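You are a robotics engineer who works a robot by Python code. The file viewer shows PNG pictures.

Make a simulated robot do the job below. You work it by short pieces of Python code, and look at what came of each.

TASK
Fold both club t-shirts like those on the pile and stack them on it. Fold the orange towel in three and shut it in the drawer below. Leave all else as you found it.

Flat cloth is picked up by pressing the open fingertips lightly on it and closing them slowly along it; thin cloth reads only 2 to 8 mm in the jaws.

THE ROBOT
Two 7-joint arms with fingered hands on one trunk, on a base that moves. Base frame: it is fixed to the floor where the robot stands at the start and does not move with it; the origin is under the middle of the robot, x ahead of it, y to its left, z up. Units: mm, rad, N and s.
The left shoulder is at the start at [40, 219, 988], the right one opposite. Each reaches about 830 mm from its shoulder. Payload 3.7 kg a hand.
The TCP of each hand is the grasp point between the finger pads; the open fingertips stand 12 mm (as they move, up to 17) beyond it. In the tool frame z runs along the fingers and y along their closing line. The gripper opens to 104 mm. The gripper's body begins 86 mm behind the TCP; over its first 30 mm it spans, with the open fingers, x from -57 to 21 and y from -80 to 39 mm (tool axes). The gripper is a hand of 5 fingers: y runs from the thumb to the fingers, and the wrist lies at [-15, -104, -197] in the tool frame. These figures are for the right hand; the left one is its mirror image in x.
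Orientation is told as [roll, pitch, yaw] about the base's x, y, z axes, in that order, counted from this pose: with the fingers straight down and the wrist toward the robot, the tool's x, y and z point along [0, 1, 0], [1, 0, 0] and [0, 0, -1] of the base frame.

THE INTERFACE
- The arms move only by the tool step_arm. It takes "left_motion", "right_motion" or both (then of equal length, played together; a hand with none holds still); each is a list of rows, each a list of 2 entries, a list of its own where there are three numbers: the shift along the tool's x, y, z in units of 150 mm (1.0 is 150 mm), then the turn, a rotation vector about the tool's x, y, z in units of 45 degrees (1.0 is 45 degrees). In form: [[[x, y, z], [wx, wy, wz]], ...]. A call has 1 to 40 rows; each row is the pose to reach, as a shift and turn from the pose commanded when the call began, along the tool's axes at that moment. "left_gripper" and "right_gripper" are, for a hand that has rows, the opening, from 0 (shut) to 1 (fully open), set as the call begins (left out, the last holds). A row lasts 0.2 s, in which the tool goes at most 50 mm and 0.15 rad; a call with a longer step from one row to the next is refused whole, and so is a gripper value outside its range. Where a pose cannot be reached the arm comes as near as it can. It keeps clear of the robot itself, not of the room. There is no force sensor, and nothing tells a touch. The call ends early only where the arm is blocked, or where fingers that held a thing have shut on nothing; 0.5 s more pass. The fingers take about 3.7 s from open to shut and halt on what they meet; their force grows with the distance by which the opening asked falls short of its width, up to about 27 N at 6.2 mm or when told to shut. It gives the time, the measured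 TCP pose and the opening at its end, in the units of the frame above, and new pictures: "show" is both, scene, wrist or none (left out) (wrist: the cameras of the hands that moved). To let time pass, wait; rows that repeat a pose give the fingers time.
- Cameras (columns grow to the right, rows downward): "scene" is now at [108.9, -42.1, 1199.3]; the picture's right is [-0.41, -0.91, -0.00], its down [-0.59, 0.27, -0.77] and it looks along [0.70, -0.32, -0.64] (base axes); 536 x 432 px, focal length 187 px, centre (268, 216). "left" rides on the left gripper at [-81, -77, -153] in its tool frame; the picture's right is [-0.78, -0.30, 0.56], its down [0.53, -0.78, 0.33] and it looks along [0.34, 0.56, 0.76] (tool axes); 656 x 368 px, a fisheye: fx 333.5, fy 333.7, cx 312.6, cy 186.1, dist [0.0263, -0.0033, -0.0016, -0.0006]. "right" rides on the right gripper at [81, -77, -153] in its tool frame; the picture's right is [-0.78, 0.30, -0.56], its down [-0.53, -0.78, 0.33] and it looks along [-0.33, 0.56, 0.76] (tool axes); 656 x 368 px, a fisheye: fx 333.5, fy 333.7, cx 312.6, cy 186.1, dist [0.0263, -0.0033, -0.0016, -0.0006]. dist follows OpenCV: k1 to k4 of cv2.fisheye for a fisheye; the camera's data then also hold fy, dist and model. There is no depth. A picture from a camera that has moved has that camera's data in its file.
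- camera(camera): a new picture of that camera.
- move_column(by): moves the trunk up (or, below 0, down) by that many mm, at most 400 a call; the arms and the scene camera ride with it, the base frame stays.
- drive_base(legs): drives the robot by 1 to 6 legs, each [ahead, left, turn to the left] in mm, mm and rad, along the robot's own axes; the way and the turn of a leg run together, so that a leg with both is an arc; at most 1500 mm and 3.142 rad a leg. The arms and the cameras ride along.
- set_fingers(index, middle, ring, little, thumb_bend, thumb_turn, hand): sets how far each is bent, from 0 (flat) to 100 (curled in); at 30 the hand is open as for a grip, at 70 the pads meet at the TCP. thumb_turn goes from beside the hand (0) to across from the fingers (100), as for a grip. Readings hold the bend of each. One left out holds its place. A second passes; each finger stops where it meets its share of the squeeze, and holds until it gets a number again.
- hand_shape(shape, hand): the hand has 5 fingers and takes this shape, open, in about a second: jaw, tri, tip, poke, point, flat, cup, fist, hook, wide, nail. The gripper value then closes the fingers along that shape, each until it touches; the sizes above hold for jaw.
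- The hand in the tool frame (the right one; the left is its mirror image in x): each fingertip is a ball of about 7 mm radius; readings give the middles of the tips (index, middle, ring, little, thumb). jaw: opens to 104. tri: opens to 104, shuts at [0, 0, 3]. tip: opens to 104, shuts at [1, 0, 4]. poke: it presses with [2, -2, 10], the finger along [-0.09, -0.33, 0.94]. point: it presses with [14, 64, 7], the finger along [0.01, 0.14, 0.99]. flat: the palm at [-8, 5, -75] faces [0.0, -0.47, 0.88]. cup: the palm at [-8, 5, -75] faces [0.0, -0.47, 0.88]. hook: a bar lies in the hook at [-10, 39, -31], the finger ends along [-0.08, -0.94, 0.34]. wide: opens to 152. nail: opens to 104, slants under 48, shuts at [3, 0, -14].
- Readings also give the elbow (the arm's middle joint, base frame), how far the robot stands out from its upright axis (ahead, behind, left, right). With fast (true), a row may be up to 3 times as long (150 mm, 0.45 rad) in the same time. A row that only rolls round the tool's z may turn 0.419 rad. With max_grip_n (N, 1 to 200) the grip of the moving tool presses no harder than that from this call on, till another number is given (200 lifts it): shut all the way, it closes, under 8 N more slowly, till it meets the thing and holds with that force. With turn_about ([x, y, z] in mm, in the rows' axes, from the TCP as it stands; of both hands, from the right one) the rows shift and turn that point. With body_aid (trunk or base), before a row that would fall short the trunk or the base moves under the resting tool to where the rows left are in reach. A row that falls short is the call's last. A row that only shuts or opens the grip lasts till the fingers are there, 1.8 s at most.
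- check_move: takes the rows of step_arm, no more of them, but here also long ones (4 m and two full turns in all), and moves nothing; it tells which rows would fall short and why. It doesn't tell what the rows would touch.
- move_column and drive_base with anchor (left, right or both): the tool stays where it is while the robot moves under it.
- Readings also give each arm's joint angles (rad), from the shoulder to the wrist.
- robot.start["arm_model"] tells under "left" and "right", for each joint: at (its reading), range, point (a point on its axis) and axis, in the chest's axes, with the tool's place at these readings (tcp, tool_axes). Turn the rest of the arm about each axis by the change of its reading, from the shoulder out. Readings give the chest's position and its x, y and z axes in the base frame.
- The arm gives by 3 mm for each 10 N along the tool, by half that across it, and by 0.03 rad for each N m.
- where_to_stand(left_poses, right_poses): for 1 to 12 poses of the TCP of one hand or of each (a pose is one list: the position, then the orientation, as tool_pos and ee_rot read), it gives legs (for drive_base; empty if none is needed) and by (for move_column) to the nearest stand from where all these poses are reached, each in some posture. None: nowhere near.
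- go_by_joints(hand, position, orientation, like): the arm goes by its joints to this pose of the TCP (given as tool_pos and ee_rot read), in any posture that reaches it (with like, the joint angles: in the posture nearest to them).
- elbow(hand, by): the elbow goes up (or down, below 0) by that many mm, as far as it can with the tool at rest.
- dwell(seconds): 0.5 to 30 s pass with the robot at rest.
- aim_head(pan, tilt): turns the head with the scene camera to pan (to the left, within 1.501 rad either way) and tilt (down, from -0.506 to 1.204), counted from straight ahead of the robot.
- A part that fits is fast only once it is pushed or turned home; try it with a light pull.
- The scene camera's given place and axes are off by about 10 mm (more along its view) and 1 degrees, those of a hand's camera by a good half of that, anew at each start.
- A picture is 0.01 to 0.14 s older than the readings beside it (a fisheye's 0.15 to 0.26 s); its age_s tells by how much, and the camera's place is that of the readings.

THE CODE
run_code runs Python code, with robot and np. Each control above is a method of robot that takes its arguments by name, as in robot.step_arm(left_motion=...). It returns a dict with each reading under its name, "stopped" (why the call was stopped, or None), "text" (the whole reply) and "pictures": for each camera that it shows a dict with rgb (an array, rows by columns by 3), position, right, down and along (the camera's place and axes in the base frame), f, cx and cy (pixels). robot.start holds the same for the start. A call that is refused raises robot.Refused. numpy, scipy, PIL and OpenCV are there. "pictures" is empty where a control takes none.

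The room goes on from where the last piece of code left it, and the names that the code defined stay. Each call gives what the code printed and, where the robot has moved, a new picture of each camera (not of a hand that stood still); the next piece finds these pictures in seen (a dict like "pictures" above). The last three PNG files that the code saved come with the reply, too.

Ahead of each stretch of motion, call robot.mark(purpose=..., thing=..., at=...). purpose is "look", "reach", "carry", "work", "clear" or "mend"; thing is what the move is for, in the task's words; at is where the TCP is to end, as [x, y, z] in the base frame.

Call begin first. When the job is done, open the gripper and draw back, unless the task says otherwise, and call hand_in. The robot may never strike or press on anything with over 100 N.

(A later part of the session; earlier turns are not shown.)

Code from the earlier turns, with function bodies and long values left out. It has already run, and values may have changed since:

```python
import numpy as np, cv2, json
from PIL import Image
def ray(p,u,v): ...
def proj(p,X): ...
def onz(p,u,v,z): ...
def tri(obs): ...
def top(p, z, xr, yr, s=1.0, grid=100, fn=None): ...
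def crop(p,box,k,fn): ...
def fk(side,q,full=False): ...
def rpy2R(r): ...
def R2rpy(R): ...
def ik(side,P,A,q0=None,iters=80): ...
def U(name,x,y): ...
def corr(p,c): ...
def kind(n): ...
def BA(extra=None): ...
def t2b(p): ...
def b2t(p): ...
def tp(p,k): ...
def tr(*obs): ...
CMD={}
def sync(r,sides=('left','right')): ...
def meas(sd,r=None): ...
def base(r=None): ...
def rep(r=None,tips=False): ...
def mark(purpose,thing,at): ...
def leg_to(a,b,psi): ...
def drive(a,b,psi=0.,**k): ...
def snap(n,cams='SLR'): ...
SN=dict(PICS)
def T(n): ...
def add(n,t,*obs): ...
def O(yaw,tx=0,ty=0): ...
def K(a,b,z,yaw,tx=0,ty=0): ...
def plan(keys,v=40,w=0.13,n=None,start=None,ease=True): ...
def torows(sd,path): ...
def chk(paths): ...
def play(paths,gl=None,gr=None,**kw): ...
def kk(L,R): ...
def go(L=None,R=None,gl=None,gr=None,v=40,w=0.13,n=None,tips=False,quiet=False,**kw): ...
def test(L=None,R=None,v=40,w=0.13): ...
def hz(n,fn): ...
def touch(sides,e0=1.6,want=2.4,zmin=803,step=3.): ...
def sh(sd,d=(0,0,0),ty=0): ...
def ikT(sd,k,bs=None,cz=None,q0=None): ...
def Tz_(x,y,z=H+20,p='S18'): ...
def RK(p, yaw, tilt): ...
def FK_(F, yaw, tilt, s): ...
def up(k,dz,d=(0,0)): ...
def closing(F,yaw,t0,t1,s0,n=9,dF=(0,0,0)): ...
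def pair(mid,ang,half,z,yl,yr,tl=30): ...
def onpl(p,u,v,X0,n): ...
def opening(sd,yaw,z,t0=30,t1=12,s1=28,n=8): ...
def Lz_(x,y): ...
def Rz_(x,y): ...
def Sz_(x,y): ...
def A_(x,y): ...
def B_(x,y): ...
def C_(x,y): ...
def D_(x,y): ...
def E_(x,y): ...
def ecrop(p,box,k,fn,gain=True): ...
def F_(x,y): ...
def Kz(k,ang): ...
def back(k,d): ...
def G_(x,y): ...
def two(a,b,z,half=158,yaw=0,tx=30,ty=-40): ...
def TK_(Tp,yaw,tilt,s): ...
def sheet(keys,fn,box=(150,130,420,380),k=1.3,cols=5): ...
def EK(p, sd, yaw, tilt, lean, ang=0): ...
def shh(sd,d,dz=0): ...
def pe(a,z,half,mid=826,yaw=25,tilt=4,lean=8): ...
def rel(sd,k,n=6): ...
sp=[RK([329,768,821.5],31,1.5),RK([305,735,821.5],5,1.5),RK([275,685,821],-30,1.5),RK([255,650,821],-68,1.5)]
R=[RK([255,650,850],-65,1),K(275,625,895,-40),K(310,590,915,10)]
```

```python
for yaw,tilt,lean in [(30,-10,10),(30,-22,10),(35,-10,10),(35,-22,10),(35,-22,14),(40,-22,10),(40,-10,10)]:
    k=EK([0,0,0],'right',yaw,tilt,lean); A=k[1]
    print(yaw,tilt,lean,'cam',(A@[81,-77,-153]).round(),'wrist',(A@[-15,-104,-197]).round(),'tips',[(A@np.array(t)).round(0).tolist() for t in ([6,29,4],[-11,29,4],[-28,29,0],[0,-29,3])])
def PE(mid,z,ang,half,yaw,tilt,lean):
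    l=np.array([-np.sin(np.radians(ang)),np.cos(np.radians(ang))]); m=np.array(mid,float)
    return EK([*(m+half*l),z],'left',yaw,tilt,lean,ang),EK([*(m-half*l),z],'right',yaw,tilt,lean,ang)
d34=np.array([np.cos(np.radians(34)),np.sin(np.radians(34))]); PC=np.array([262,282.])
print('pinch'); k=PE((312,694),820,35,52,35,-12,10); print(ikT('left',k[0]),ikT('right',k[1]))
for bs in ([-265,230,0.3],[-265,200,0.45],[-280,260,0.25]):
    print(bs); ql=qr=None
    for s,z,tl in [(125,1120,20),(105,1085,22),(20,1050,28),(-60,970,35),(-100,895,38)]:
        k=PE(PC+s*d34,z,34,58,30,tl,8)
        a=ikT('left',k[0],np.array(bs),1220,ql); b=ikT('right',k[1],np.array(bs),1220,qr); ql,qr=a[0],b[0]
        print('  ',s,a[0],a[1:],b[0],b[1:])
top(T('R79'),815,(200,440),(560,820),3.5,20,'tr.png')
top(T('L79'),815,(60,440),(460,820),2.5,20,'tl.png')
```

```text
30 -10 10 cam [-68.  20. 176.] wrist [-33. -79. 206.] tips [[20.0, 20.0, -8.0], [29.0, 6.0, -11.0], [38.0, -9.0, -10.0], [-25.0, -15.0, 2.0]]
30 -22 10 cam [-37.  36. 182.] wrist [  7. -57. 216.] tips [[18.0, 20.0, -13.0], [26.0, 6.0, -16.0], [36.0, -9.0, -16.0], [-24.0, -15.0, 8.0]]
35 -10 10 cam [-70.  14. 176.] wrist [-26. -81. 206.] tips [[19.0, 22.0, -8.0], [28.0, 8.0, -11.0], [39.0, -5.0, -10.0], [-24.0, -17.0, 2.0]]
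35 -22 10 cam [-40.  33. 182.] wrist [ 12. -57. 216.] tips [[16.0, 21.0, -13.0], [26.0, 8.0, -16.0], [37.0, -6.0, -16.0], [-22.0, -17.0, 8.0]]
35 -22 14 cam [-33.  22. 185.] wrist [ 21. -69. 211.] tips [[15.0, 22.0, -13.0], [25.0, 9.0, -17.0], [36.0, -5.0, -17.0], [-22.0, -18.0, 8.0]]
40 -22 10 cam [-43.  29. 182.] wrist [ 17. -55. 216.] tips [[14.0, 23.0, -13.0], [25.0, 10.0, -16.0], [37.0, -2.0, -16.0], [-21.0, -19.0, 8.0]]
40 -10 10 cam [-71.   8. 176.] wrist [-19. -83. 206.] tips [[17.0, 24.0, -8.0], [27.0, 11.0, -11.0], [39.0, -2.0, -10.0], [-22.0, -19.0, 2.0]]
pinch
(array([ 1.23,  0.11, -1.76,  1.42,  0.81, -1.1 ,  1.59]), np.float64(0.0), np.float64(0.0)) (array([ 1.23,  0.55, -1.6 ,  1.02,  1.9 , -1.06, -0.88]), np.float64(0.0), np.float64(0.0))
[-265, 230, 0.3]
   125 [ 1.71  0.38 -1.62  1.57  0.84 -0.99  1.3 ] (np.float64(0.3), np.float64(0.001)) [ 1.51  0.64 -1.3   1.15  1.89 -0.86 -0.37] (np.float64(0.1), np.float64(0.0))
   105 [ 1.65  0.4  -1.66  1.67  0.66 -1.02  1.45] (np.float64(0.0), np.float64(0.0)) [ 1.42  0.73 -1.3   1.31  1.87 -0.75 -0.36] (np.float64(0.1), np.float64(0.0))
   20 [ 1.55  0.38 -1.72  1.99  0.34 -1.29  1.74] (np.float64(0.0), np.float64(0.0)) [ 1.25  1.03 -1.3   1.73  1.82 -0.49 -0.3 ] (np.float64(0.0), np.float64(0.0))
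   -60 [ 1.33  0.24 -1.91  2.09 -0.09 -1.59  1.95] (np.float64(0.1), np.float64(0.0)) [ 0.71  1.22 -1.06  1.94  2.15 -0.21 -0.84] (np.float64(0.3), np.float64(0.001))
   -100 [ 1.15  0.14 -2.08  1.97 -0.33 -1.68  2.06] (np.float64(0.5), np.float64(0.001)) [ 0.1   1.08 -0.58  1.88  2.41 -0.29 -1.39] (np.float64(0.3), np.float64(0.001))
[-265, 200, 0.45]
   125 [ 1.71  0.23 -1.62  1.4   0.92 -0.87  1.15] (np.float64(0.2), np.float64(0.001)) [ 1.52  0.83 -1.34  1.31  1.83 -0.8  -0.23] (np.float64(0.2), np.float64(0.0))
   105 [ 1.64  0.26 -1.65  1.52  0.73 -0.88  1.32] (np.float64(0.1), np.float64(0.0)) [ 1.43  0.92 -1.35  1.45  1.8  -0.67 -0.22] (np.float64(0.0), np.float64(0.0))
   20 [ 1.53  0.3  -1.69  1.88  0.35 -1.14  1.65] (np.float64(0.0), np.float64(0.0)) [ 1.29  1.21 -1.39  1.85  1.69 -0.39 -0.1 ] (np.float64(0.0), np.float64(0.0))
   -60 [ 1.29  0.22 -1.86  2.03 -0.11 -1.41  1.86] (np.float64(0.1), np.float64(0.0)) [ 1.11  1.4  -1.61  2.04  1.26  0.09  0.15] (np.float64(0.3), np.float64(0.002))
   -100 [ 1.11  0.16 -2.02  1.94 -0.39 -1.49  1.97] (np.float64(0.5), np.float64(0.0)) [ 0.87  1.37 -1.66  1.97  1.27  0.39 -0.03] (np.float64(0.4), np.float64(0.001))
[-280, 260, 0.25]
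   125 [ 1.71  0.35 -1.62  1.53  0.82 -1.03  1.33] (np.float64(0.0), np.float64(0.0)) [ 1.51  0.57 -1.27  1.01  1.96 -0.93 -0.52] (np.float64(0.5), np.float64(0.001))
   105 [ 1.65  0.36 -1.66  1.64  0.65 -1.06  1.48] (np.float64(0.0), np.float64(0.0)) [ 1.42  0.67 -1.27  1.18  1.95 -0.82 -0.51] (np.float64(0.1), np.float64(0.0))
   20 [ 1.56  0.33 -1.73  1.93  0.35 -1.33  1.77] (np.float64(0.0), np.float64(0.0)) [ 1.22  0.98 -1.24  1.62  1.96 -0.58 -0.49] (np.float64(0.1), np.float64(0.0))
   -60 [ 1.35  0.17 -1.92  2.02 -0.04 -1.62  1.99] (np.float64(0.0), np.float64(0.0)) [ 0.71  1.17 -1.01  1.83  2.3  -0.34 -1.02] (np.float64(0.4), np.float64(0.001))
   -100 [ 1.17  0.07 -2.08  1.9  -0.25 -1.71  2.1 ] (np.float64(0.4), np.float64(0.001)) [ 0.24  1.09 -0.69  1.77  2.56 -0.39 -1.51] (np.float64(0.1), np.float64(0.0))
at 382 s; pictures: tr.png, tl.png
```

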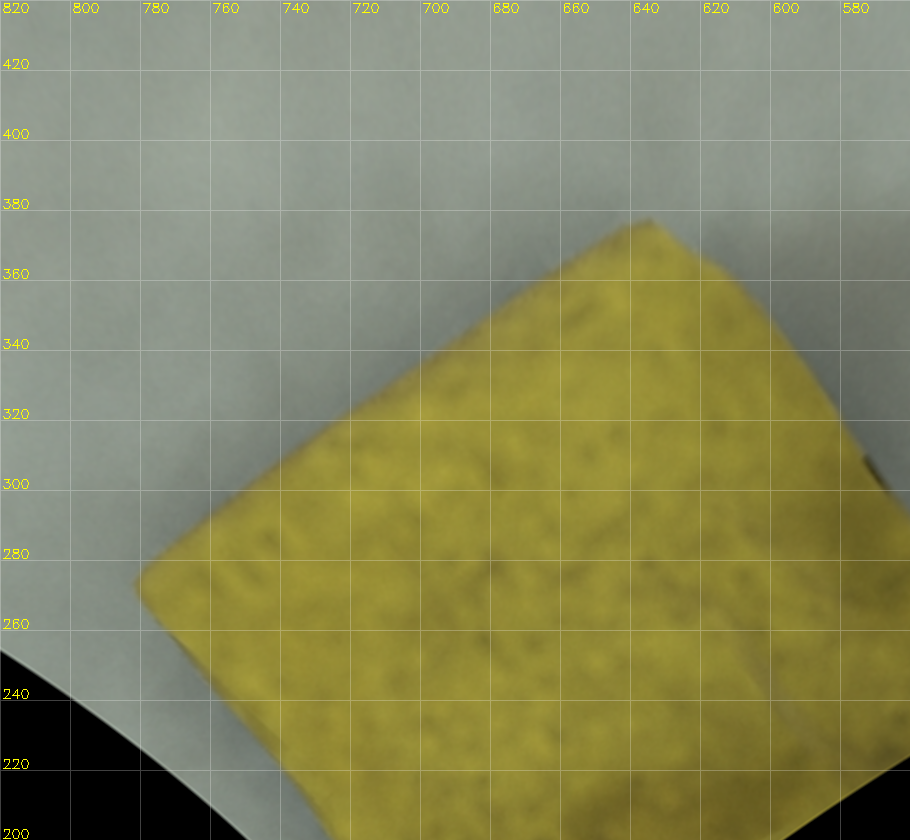

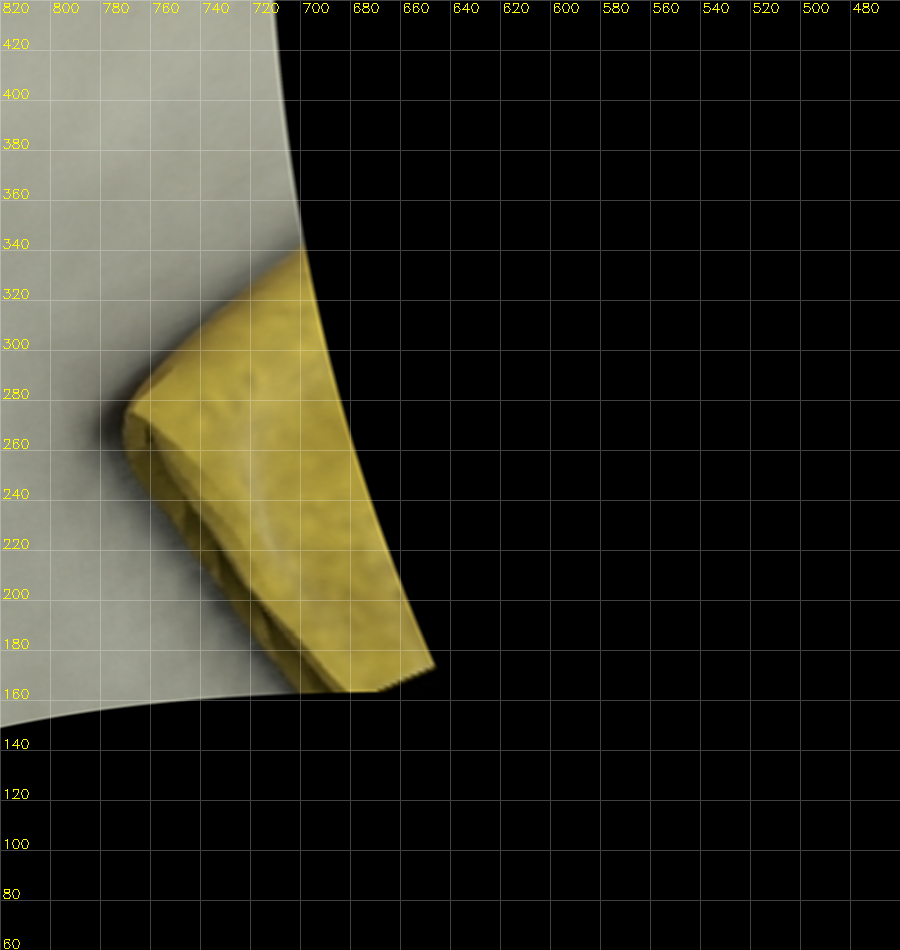

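```python
d35=np.array([np.cos(np.radians(35)),np.sin(np.radians(35))]); l35=np.array([-d35[1],d35[0]])
NM=np.array([326.5,706.5])
m0=NM-12*d35
h=PE(m0,858,35,56,28,-9,10)
L=[K(305,880,930,-15),up(h[0],25,(-4,12)),h[0]]; R=[K(335,615,910,35),up(h[1],22,(4,-8)),h[1]]
r=test(L,R+[]) ; r2=test(L+[up(h[0],-38)],R+[up(h[1],-38)])
assert 'every row' in r['text'] and 'every row' in r2['text']
mark('reach','yellow t-shirt',(*m0,858))
go(L,R,gl=0.47,gr=0.47,v=32,w=0.11)
snap(80); hz(80,'h.png')
def topr(p,z,c,ang,sr,tr,k=3,grid=20,fn=None):
    d=np.array([np.cos(np.radians(ang)),np.sin(np.radians(ang))]); l=np.array([-d[1],d[0]])
    ss=np.arange(sr[1],sr[0],-1/k); ts=np.arange(tr[1],tr[0],-1/k); S,Tt=np.meshgrid(ss,ts,indexing='ij')
    X=c[0]+S*d[0]+Tt*l[0]; Y=c[1]+S*d[1]+Tt*l[1]
    uv=proj(p,np.stack([X,Y,np.full_like(X,z)],-1)).astype(np.float32)
    im=cv2.remap(np.ascontiguousarray(p['rgb']),uv[...,0],uv[...,1],cv2.INTER_CUBIC); ov=im.copy()
    xs=range(int(np.ceil(sr[0]/grid))*grid,int(sr[1])+1,grid); ys=range(int(np.ceil(tr[0]/grid))*grid,int(tr[1])+1,grid)
    for x in xs: r=int((sr[1]-x)*k); cv2.line(ov,(0,r),(im.shape[1],r),(255,255,255),1)
    for y in ys: q=int((tr[1]-y)*k); cv2.line(ov,(q,0),(q,im.shape[0]),(255,255,255),1)
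    im=cv2.addWeighted(im,0.75,ov,0.25,0)
    for x in xs: cv2.putText(im,str(x),(2,int((sr[1]-x)*k)-2),0,0.42,(255,60,60),1)
    for y in ys: cv2.putText(im,str(y),(int((tr[1]-y)*k)+2,12),0,0.42,(255,60,60),1)
    if fn: Image.fromarray(im).save(fn)
    return im
Image.fromarray(np.hstack([topr(T(c+'80'),818,NM,35,(-120,60),(-120,120),3) for c in 'LR'])).save('tt.png')
```

```text
every row is in reach
left fingertips at the last pose, as now bent (base frame): [[1101.0, 26.0, 853.0], [1103.0, 42.0, 850.0], [1105.0, 60.0, 850.0], [1110.0, 76.0, 859.0], [1056.0, 38.0, 860.0]]
right fingertips at the last pose, as now bent (base frame): [[1151.0, -21.0, 848.0], [1165.0, -30.0, 844.0], [1179.0, -39.0, 845.0], [1194.0, -51.0, 861.0], [1085.0, -114.0, 866.0]]
every row is in reach
left fingertips at the last pose, as now bent (base frame): [[1101.0, 26.0, 815.0], [1103.0, 42.0, 812.0], [1105.0, 60.0, 812.0], [1111.0, 76.0, 821.0], [1056.0, 38.0, 822.0]]
right fingertips at the last pose, as now bent (base frame): [[1151.0, -21.0, 810.0], [1165.0, -30.0, 806.0], [1179.0, -39.0, 807.0], [1194.0, -51.0, 823.0], [1085.0, -114.0, 828.0]]
t 386.2 stopped None base [-186.268  826.265    0.001] chest z 1220.1
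  left [285.  745.2 858.6] [-10.1   8.9   5.2] err [ 0.4 -0.3  0.6] w 47.6 q [ 1.28  0.14 -1.73  1.57  0.76 -1.26  1.78] elb [ 159. 1072. 1128.]
  right [348.3 653.2 858.8] [10.2  8.6 64.4] err [-0.5 -0.5  0.8] w 48.4 q [ 1.25  0.65 -1.53  1.19  1.84 -1.02 -0.68] elb [ 106.  433. 1139.]
at 386 s; pictures: scene, right, left, h.png, tt.png
```

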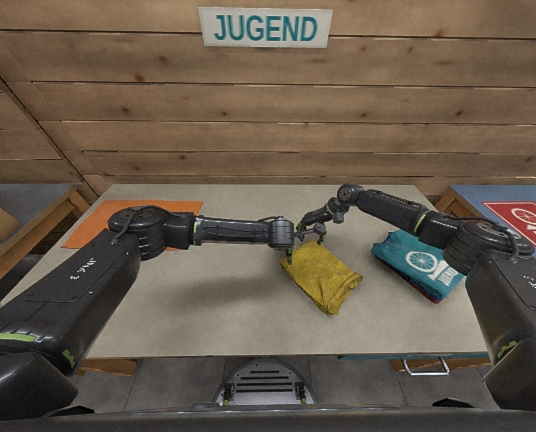

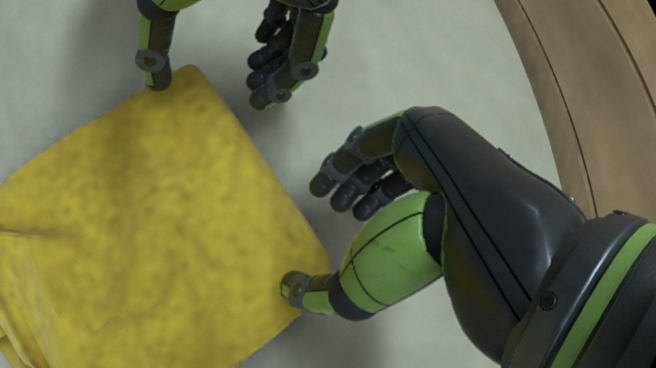

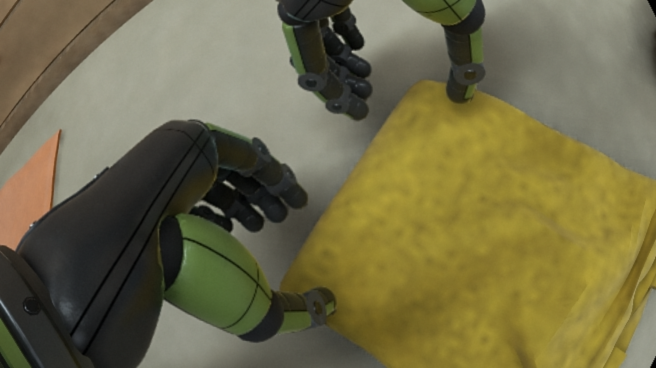

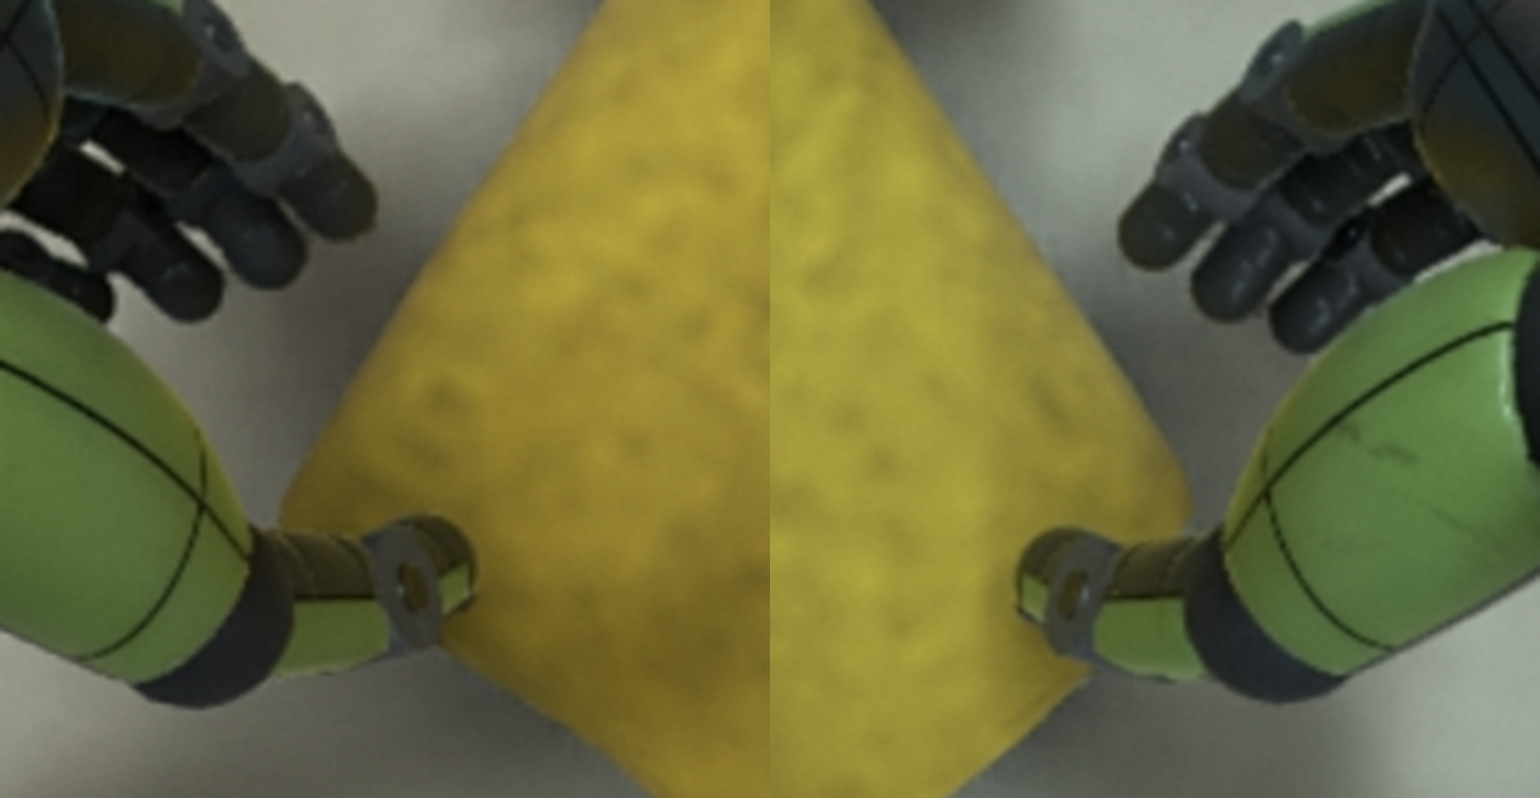

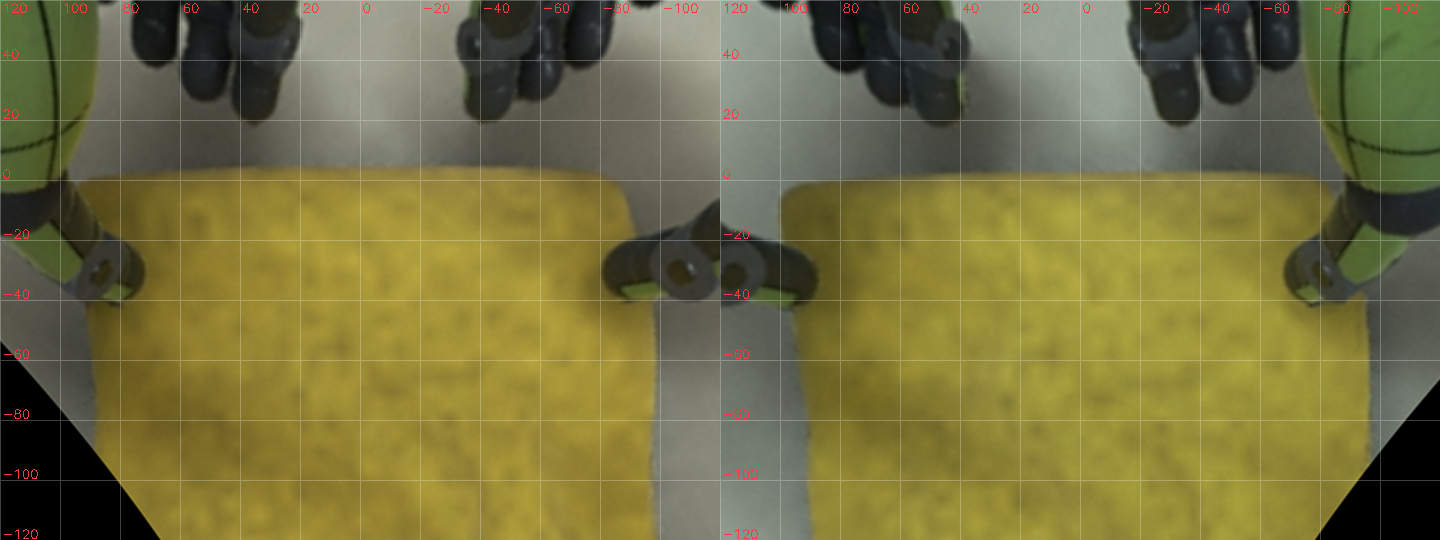

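```python
k=PE(m0,827,35,55,28,-9,10)
mark('reach','yellow t-shirt',(*m0,824))
go([k[0]],[k[1]],v=14,quiet=True)
touch(['left','right'],e0=0.6,want=2.2)
snap(81,'LR')
def scoop(sd,ang,yaw,t0,t1,lean,s0,s1,n=9,dz=-1.5):
    P,A=CMD[sd]; T0=P-s0*A[:,1]+3*A[:,2]; out=[]
    for i in range(1,n+1):
        u=min(1,i/(n-1)); A2=EK([0,0,0],sd,yaw,t0+(t1-t0)*u**1.5,lean,ang)[1]
        out.append((T0+[0,0,dz*u]+(s0+(s1-s0)*u)*A2[:,1]-3*A2[:,2],A2))
    return out
Ls,Rs=scoop('left',35,28,-9,-18,10,31,9),scoop('right',35,28,-9,-18,10,31,9)
r=chk({'left':Ls,'right':Rs}); print(r['text'][:200]); assert 'every row' in r['text']
mark('work','yellow t-shirt',Ls[-1][0])
r=play({'left':Ls,'right':Rs},gl=0,gr=0); rep(r,True)
snap(82); hz(81,'h0.png'); hz(82,'h.png')
```

```text
touch {'left': (np.float64(821.5), np.float64(819.0)), 'right': (np.float64(822.6), np.float64(819.0))}
every row is in reach
left fingertips at the last pose, as now bent (base frame): [[1086.0, 26.0, 808.0], [1088.0, 42.0, 805.0], [1092.0, 59.0, 806.0], [1099.0, 75.0, 814.0], [1028.0, 41.0, 827.0]]
ri
t 391.8 stopped None base [-186.268  826.265    0.001] chest z 1220.8
  left [264.1 740.9 821.4] [-10.6  17.7   3.9] err [ 0.5 -1.5  2. ] w 0.0 q [ 1.22  0.12 -1.72  1.46  0.88 -1.18  1.67] elb [ 152. 1066. 1108.]
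     tips [[-7.3, 8.7, 4.5], [11.3, 4.7, 5.5], [28.3, -0.3, 1.3], [43.3, 2.0, -12.1], [-1.0, -13.8, 4.0]] [67.0, 70.0, 72.0, 72.0, 68.0, 100.0]
  right [338.2 635.5 821.1] [10.7 17.5 66.2] err [-0.6  0.4  1.7] w 0.0 q [ 1.25  0.58 -1.62  1.08  1.8  -1.08 -0.68] elb [ 117.  453. 1133.]
     tips [[6.7, 9.0, 5.3], [-11.2, 5.3, 5.1], [-26.9, 0.7, 1.2], [-43.1, 1.4, -11.8], [1.1, -16.5, 3.3]] [66.0, 70.0, 71.0, 72.0, 69.0, 100.0]
at 392 s; pictures: scene, right, left, h0.png, h.png
```

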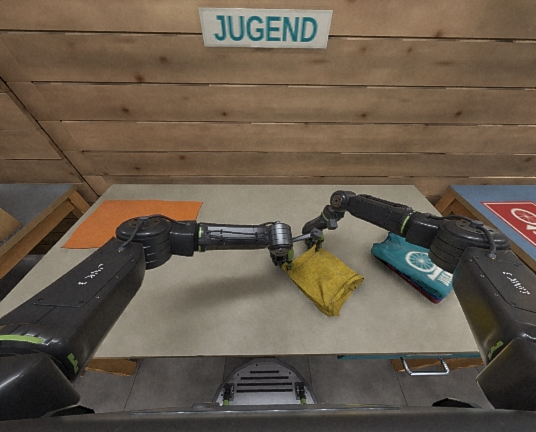

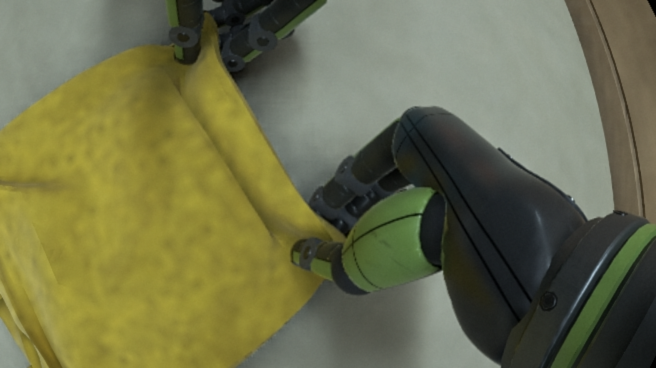

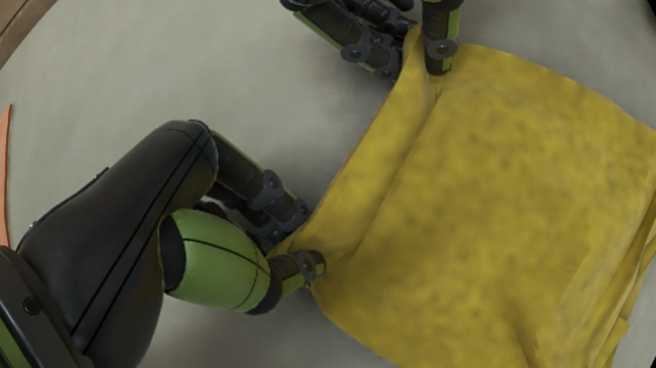

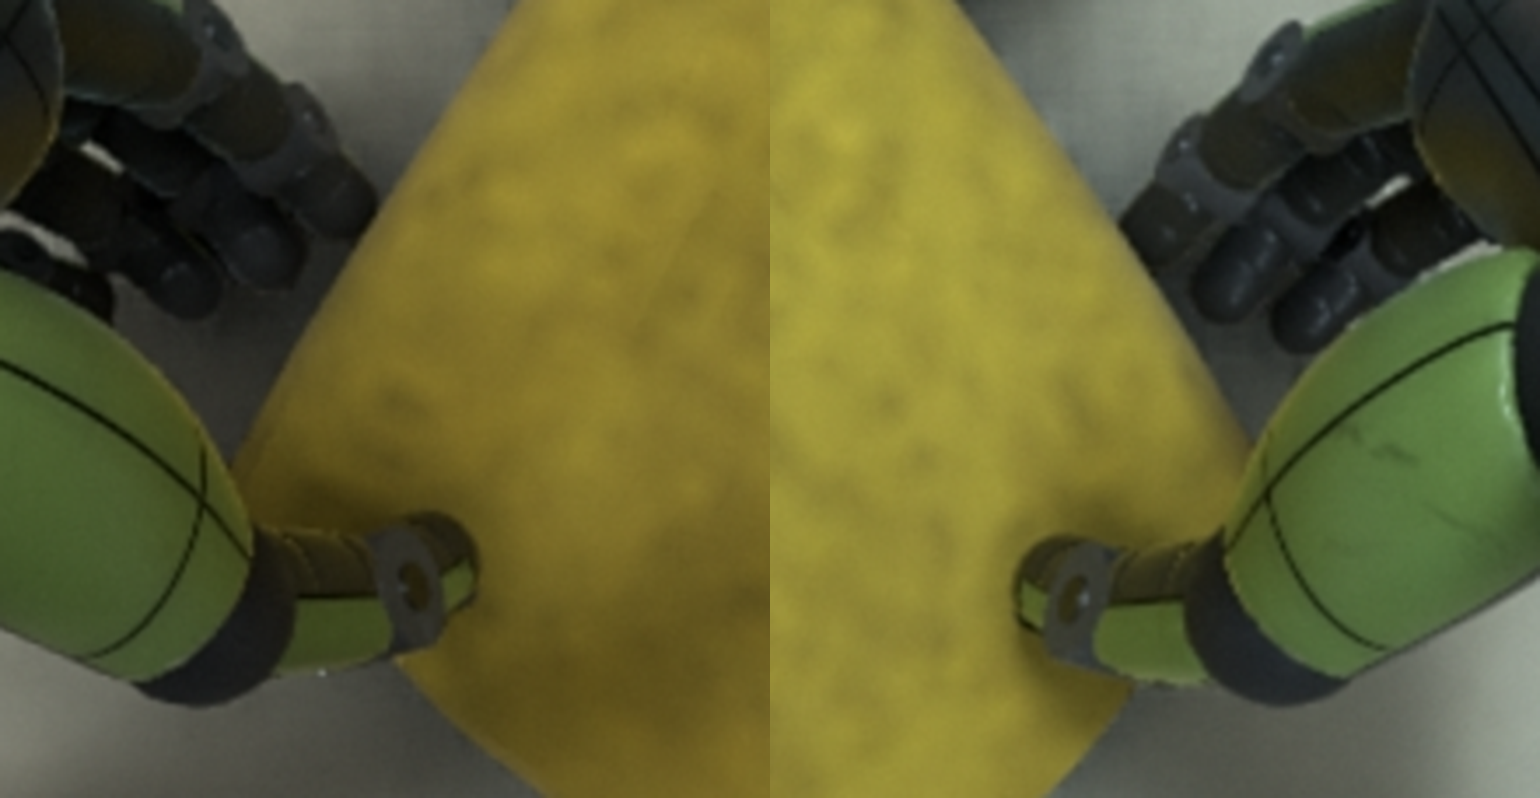

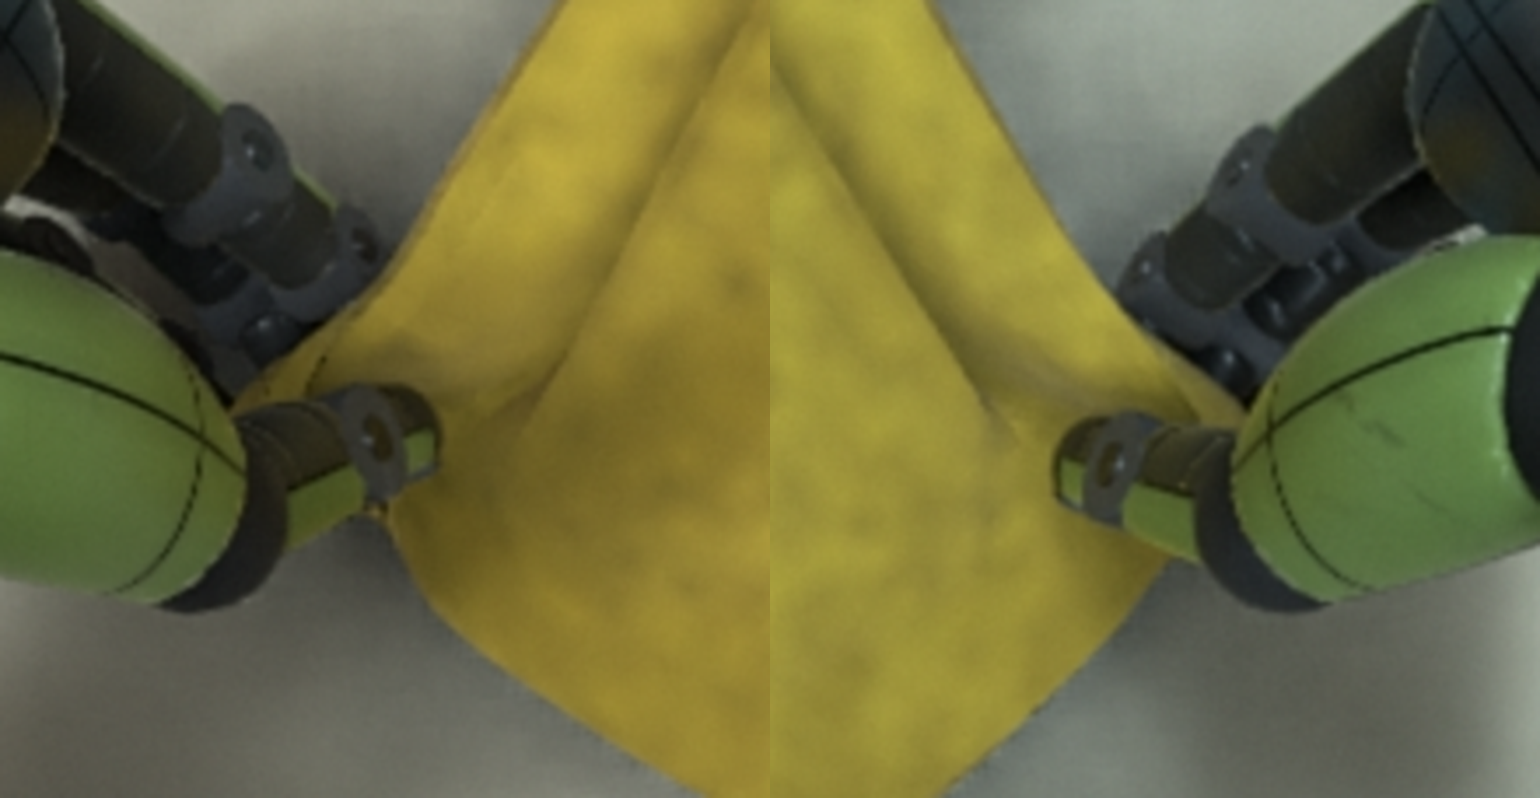

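```python
ks=[PE((299,686),850,35,65,28,-15,10),PE((305,683),940,30,66,28,-3,9),PE((345,684),1040,20,66,28,10,8),PE((395,687),1105,11,66,28,18,8)]
L=[k[0] for k in ks]; R=[k[1] for k in ks]
r=test(L,R); assert 'every row' in r['text']
mark('carry','yellow t-shirt',(395,687,1105))
go(L,R,v=28,w=0.1,tips=True)
snap(83); crop(SN['S83'],(200,80,440,300),4,'s.png')
```

```text
every row is in reach
left fingertips at the last pose, as now bent (base frame): [[1180.0, 10.0, 1104.0], [1187.0, 25.0, 1102.0], [1190.0, 44.0, 1101.0], [1197.0, 60.0, 1112.0], [1167.0, 22.0, 1100.0]]
right fingertips at the last pose, as now bent (base frame): [[1177.0, -102.0, 1105.0], [1183.0, -121.0, 1101.0], [1184.0, -136.0, 1101.0], [1189.0, -153.0, 1112.0], [1162.0, -115.0, 1100.0]]
t 395.6 stopped None base [-186.268  826.265    0.001] chest z 1220.7
  left [ 381.6  750.8 1106.5] [ -8.3 -17.5 -14.1] err [-0.8 -1.   1.5] w 0.0 q [ 1.68  0.28 -1.57  1.68  0.8  -1.12  1.38] elb [ 164. 1118. 1253.]
     tips [[-6.8, 7.9, 5.5], [8.3, 4.6, 5.0], [28.3, -0.3, 1.3], [43.3, 2.0, -12.1], [-4.4, -8.7, 2.7]] [64.0, 70.0, 72.0, 72.0, 69.0, 100.0]
  right [ 406.2  622.4 1104.9] [  8.4 -17.6  36.3] err [-1.4  0.2 -0.1] w 0.0 q [ 1.51  0.98 -1.36  1.56  1.78 -0.79 -0.12] elb [  47.  356. 1214.]
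     tips [[6.2, 7.9, 5.5], [-10.0, 7.1, 6.3], [-26.4, 0.1, 1.3], [-42.2, 0.8, -12.0], [0.6, -9.7, 2.7]] [66.0, 68.0, 71.0, 72.0, 69.0, 100.0]
at 397 s; pictures: scene, right, left, s.png
```

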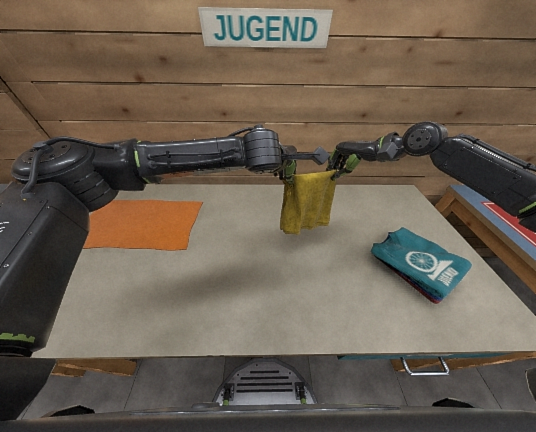

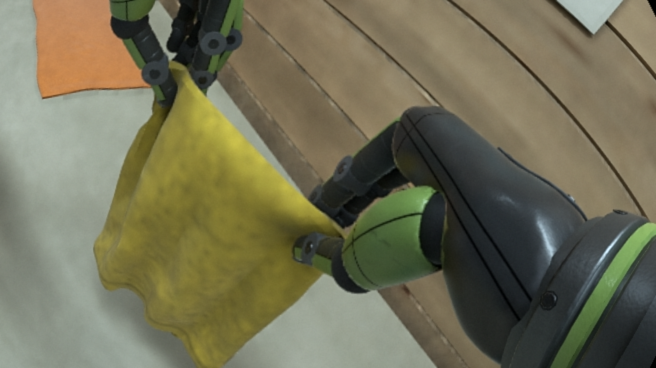

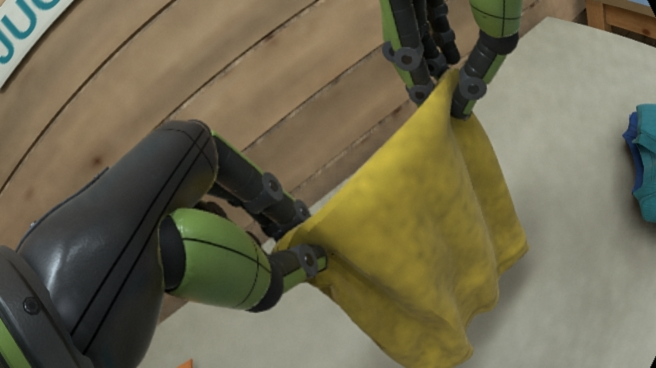

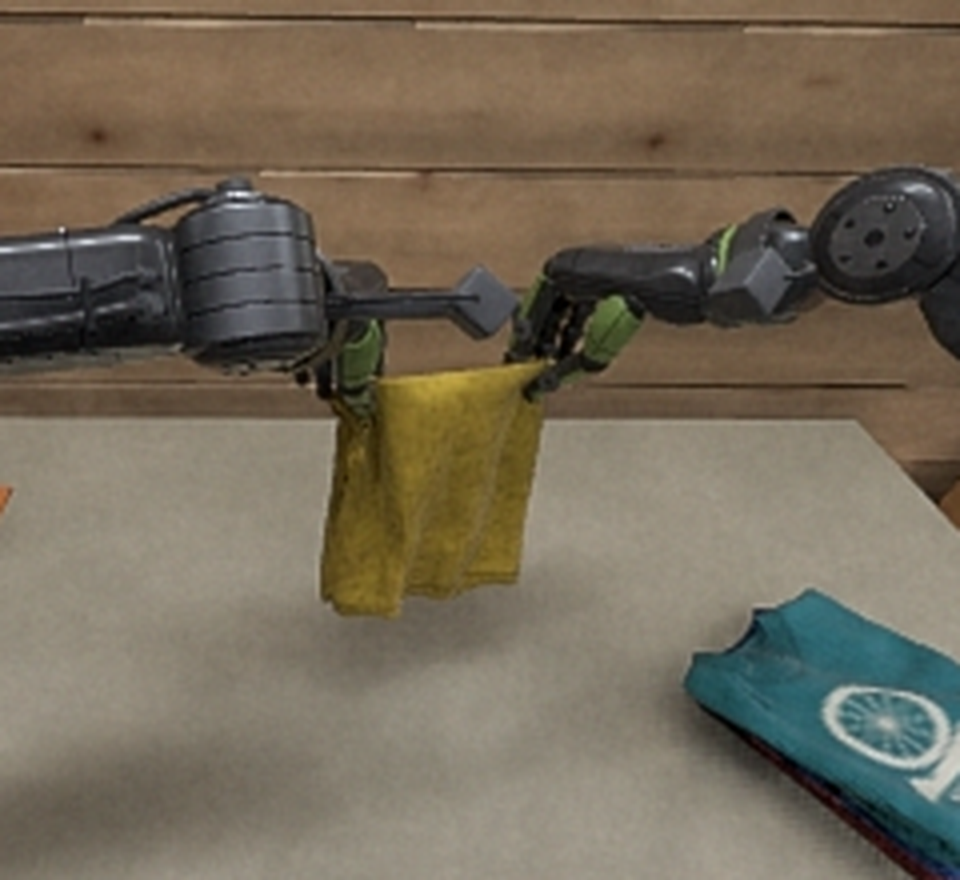

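```python
print('right',tri([(T('S83'),330,225.5),(T('L83'),528,251)]))
print('left',tri([(T('S83'),280.5,229.5),(T('R83'),95,250)]))
print('left wave',tri([(T('S83'),284,233),(T('R83'),105,288)]))
crop(SN['L83'],(380,60,656,368),3,'l.png'); crop(SN['R83'],(60,100,360,368),3,'r.png')
Image.fromarray(np.hstack([topr(T(n),872,PC,34,(-170,190),(-150,150),2.2) for n in ('S83','S33')])).save('tt.png')
```

```text
right (array([371.3, 591. , 905.2]), [5.6, 5.6])
left (array([341.1, 761.3, 907.4]), [10.5, 10.5])
left wave (array([345.7, 738.9, 874.1]), [19.1, 19.1])
at 397 s; pictures: l.png, r.png, tt.png
```

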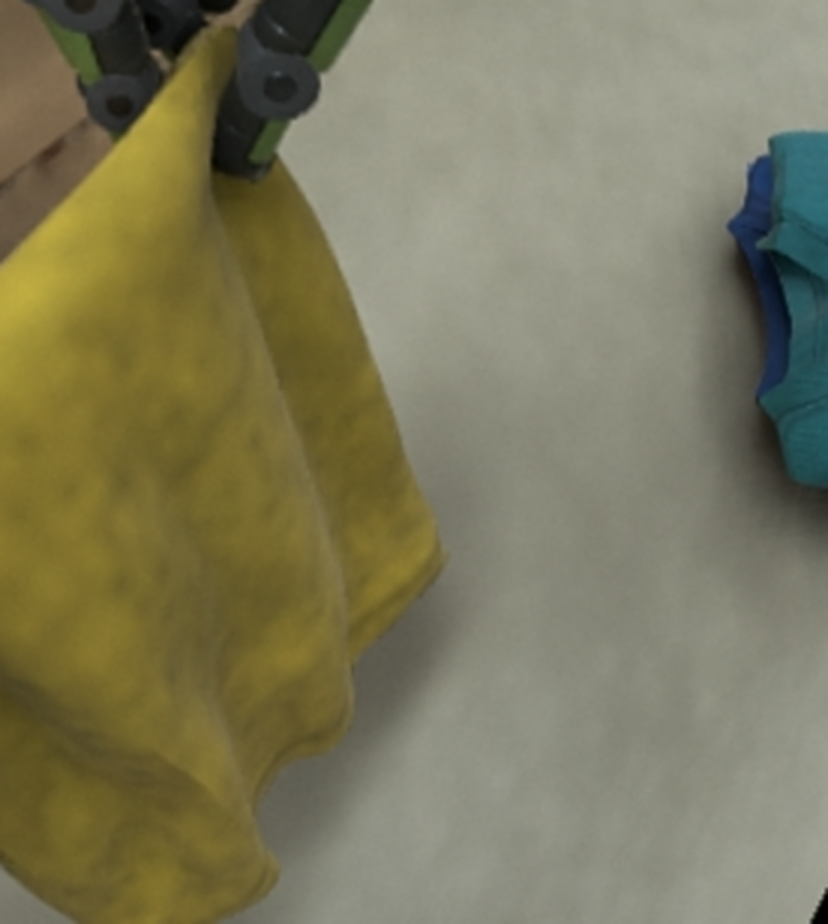

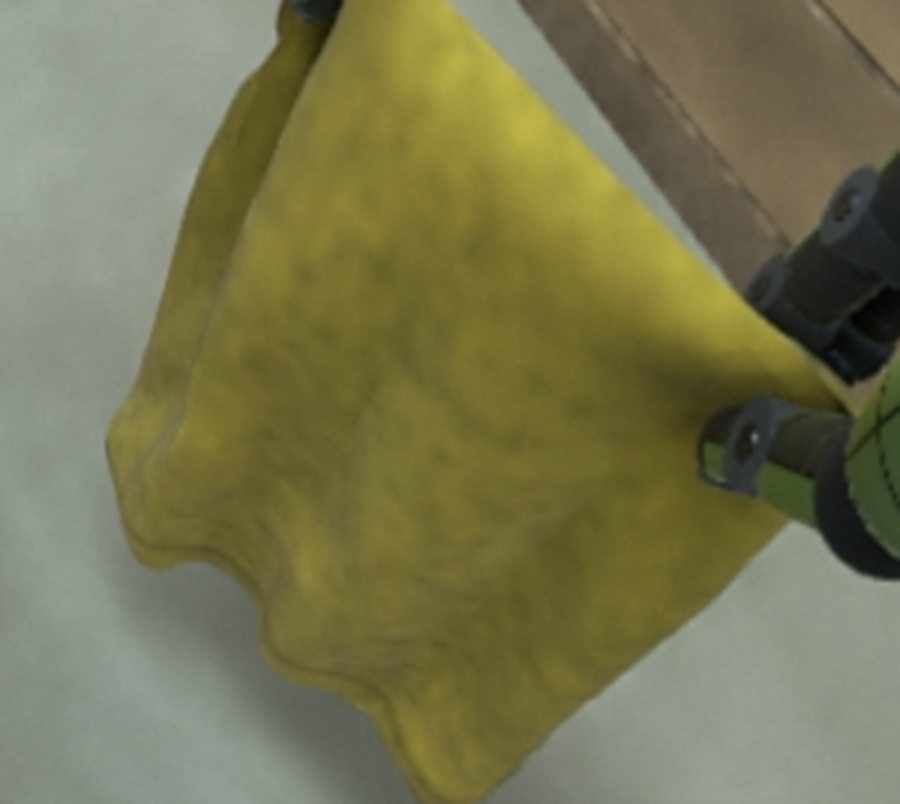

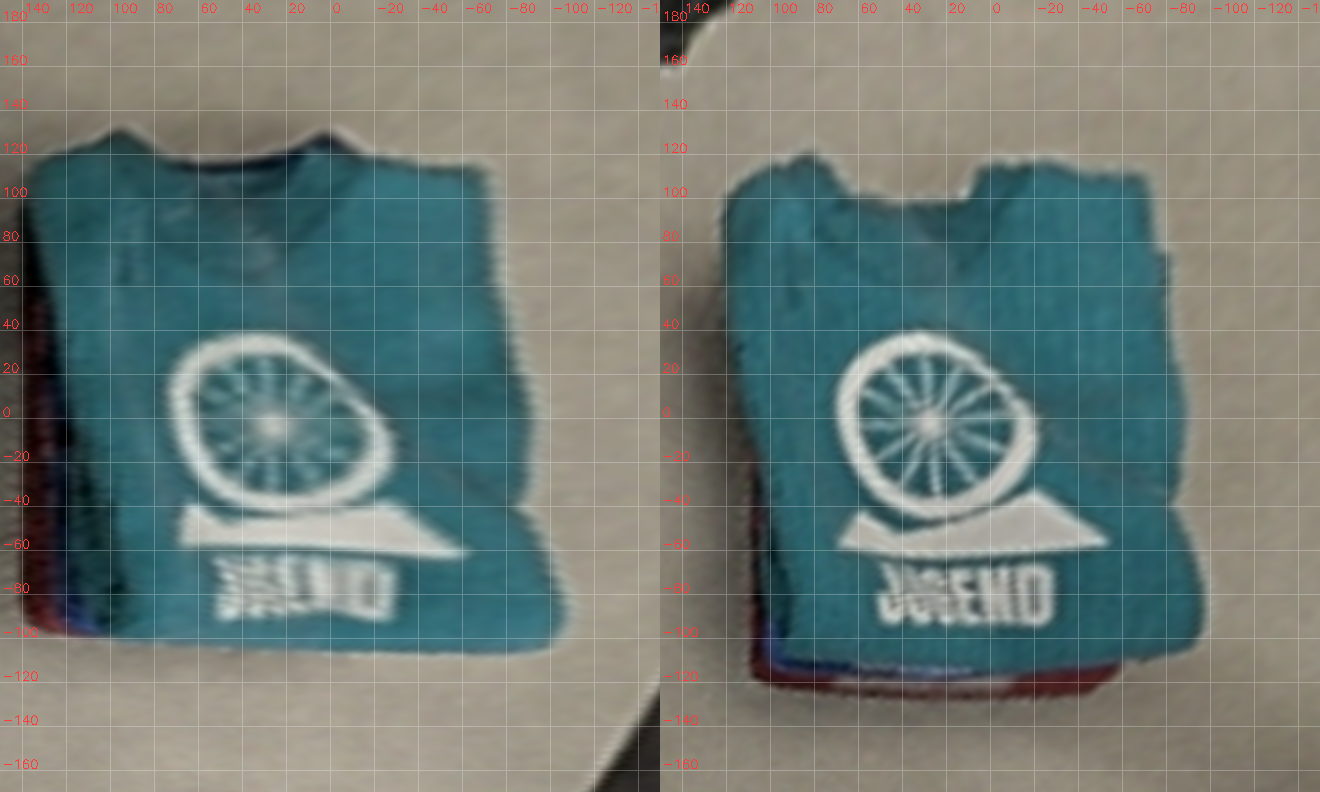

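```python
mark('carry','yellow t-shirt',(320,325,1105))
drive(-265,200,0.45)
snap(84); crop(SN['S84'],(200,80,440,340),4,'s.png')
topr(T('S84'),868,PC,34,(-170,190),(-150,150),2.5,fn='tt.png');
```

```text
t 401.9 stopped None base [-262.259  190.18     0.451] chest z 1220.6
  left [ 281.2  363.9 1106.5] [ -8.3 -17.6  11.3] err [0. 0. 0.] w 0.0 q [ 1.67  0.29 -1.57  1.68  0.8  -1.12  1.38] elb [ -74.  602. 1253.]
  right [ 359.   258.3 1105.4] [  8.5 -17.7  61.8] err [0. 0. 0.] w 0.0 q [ 1.51  0.98 -1.36  1.56  1.78 -0.79 -0.12] elb [ 149. -137. 1214.]
at 403 s; pictures: scene, right, left, s.png, tt.png
```

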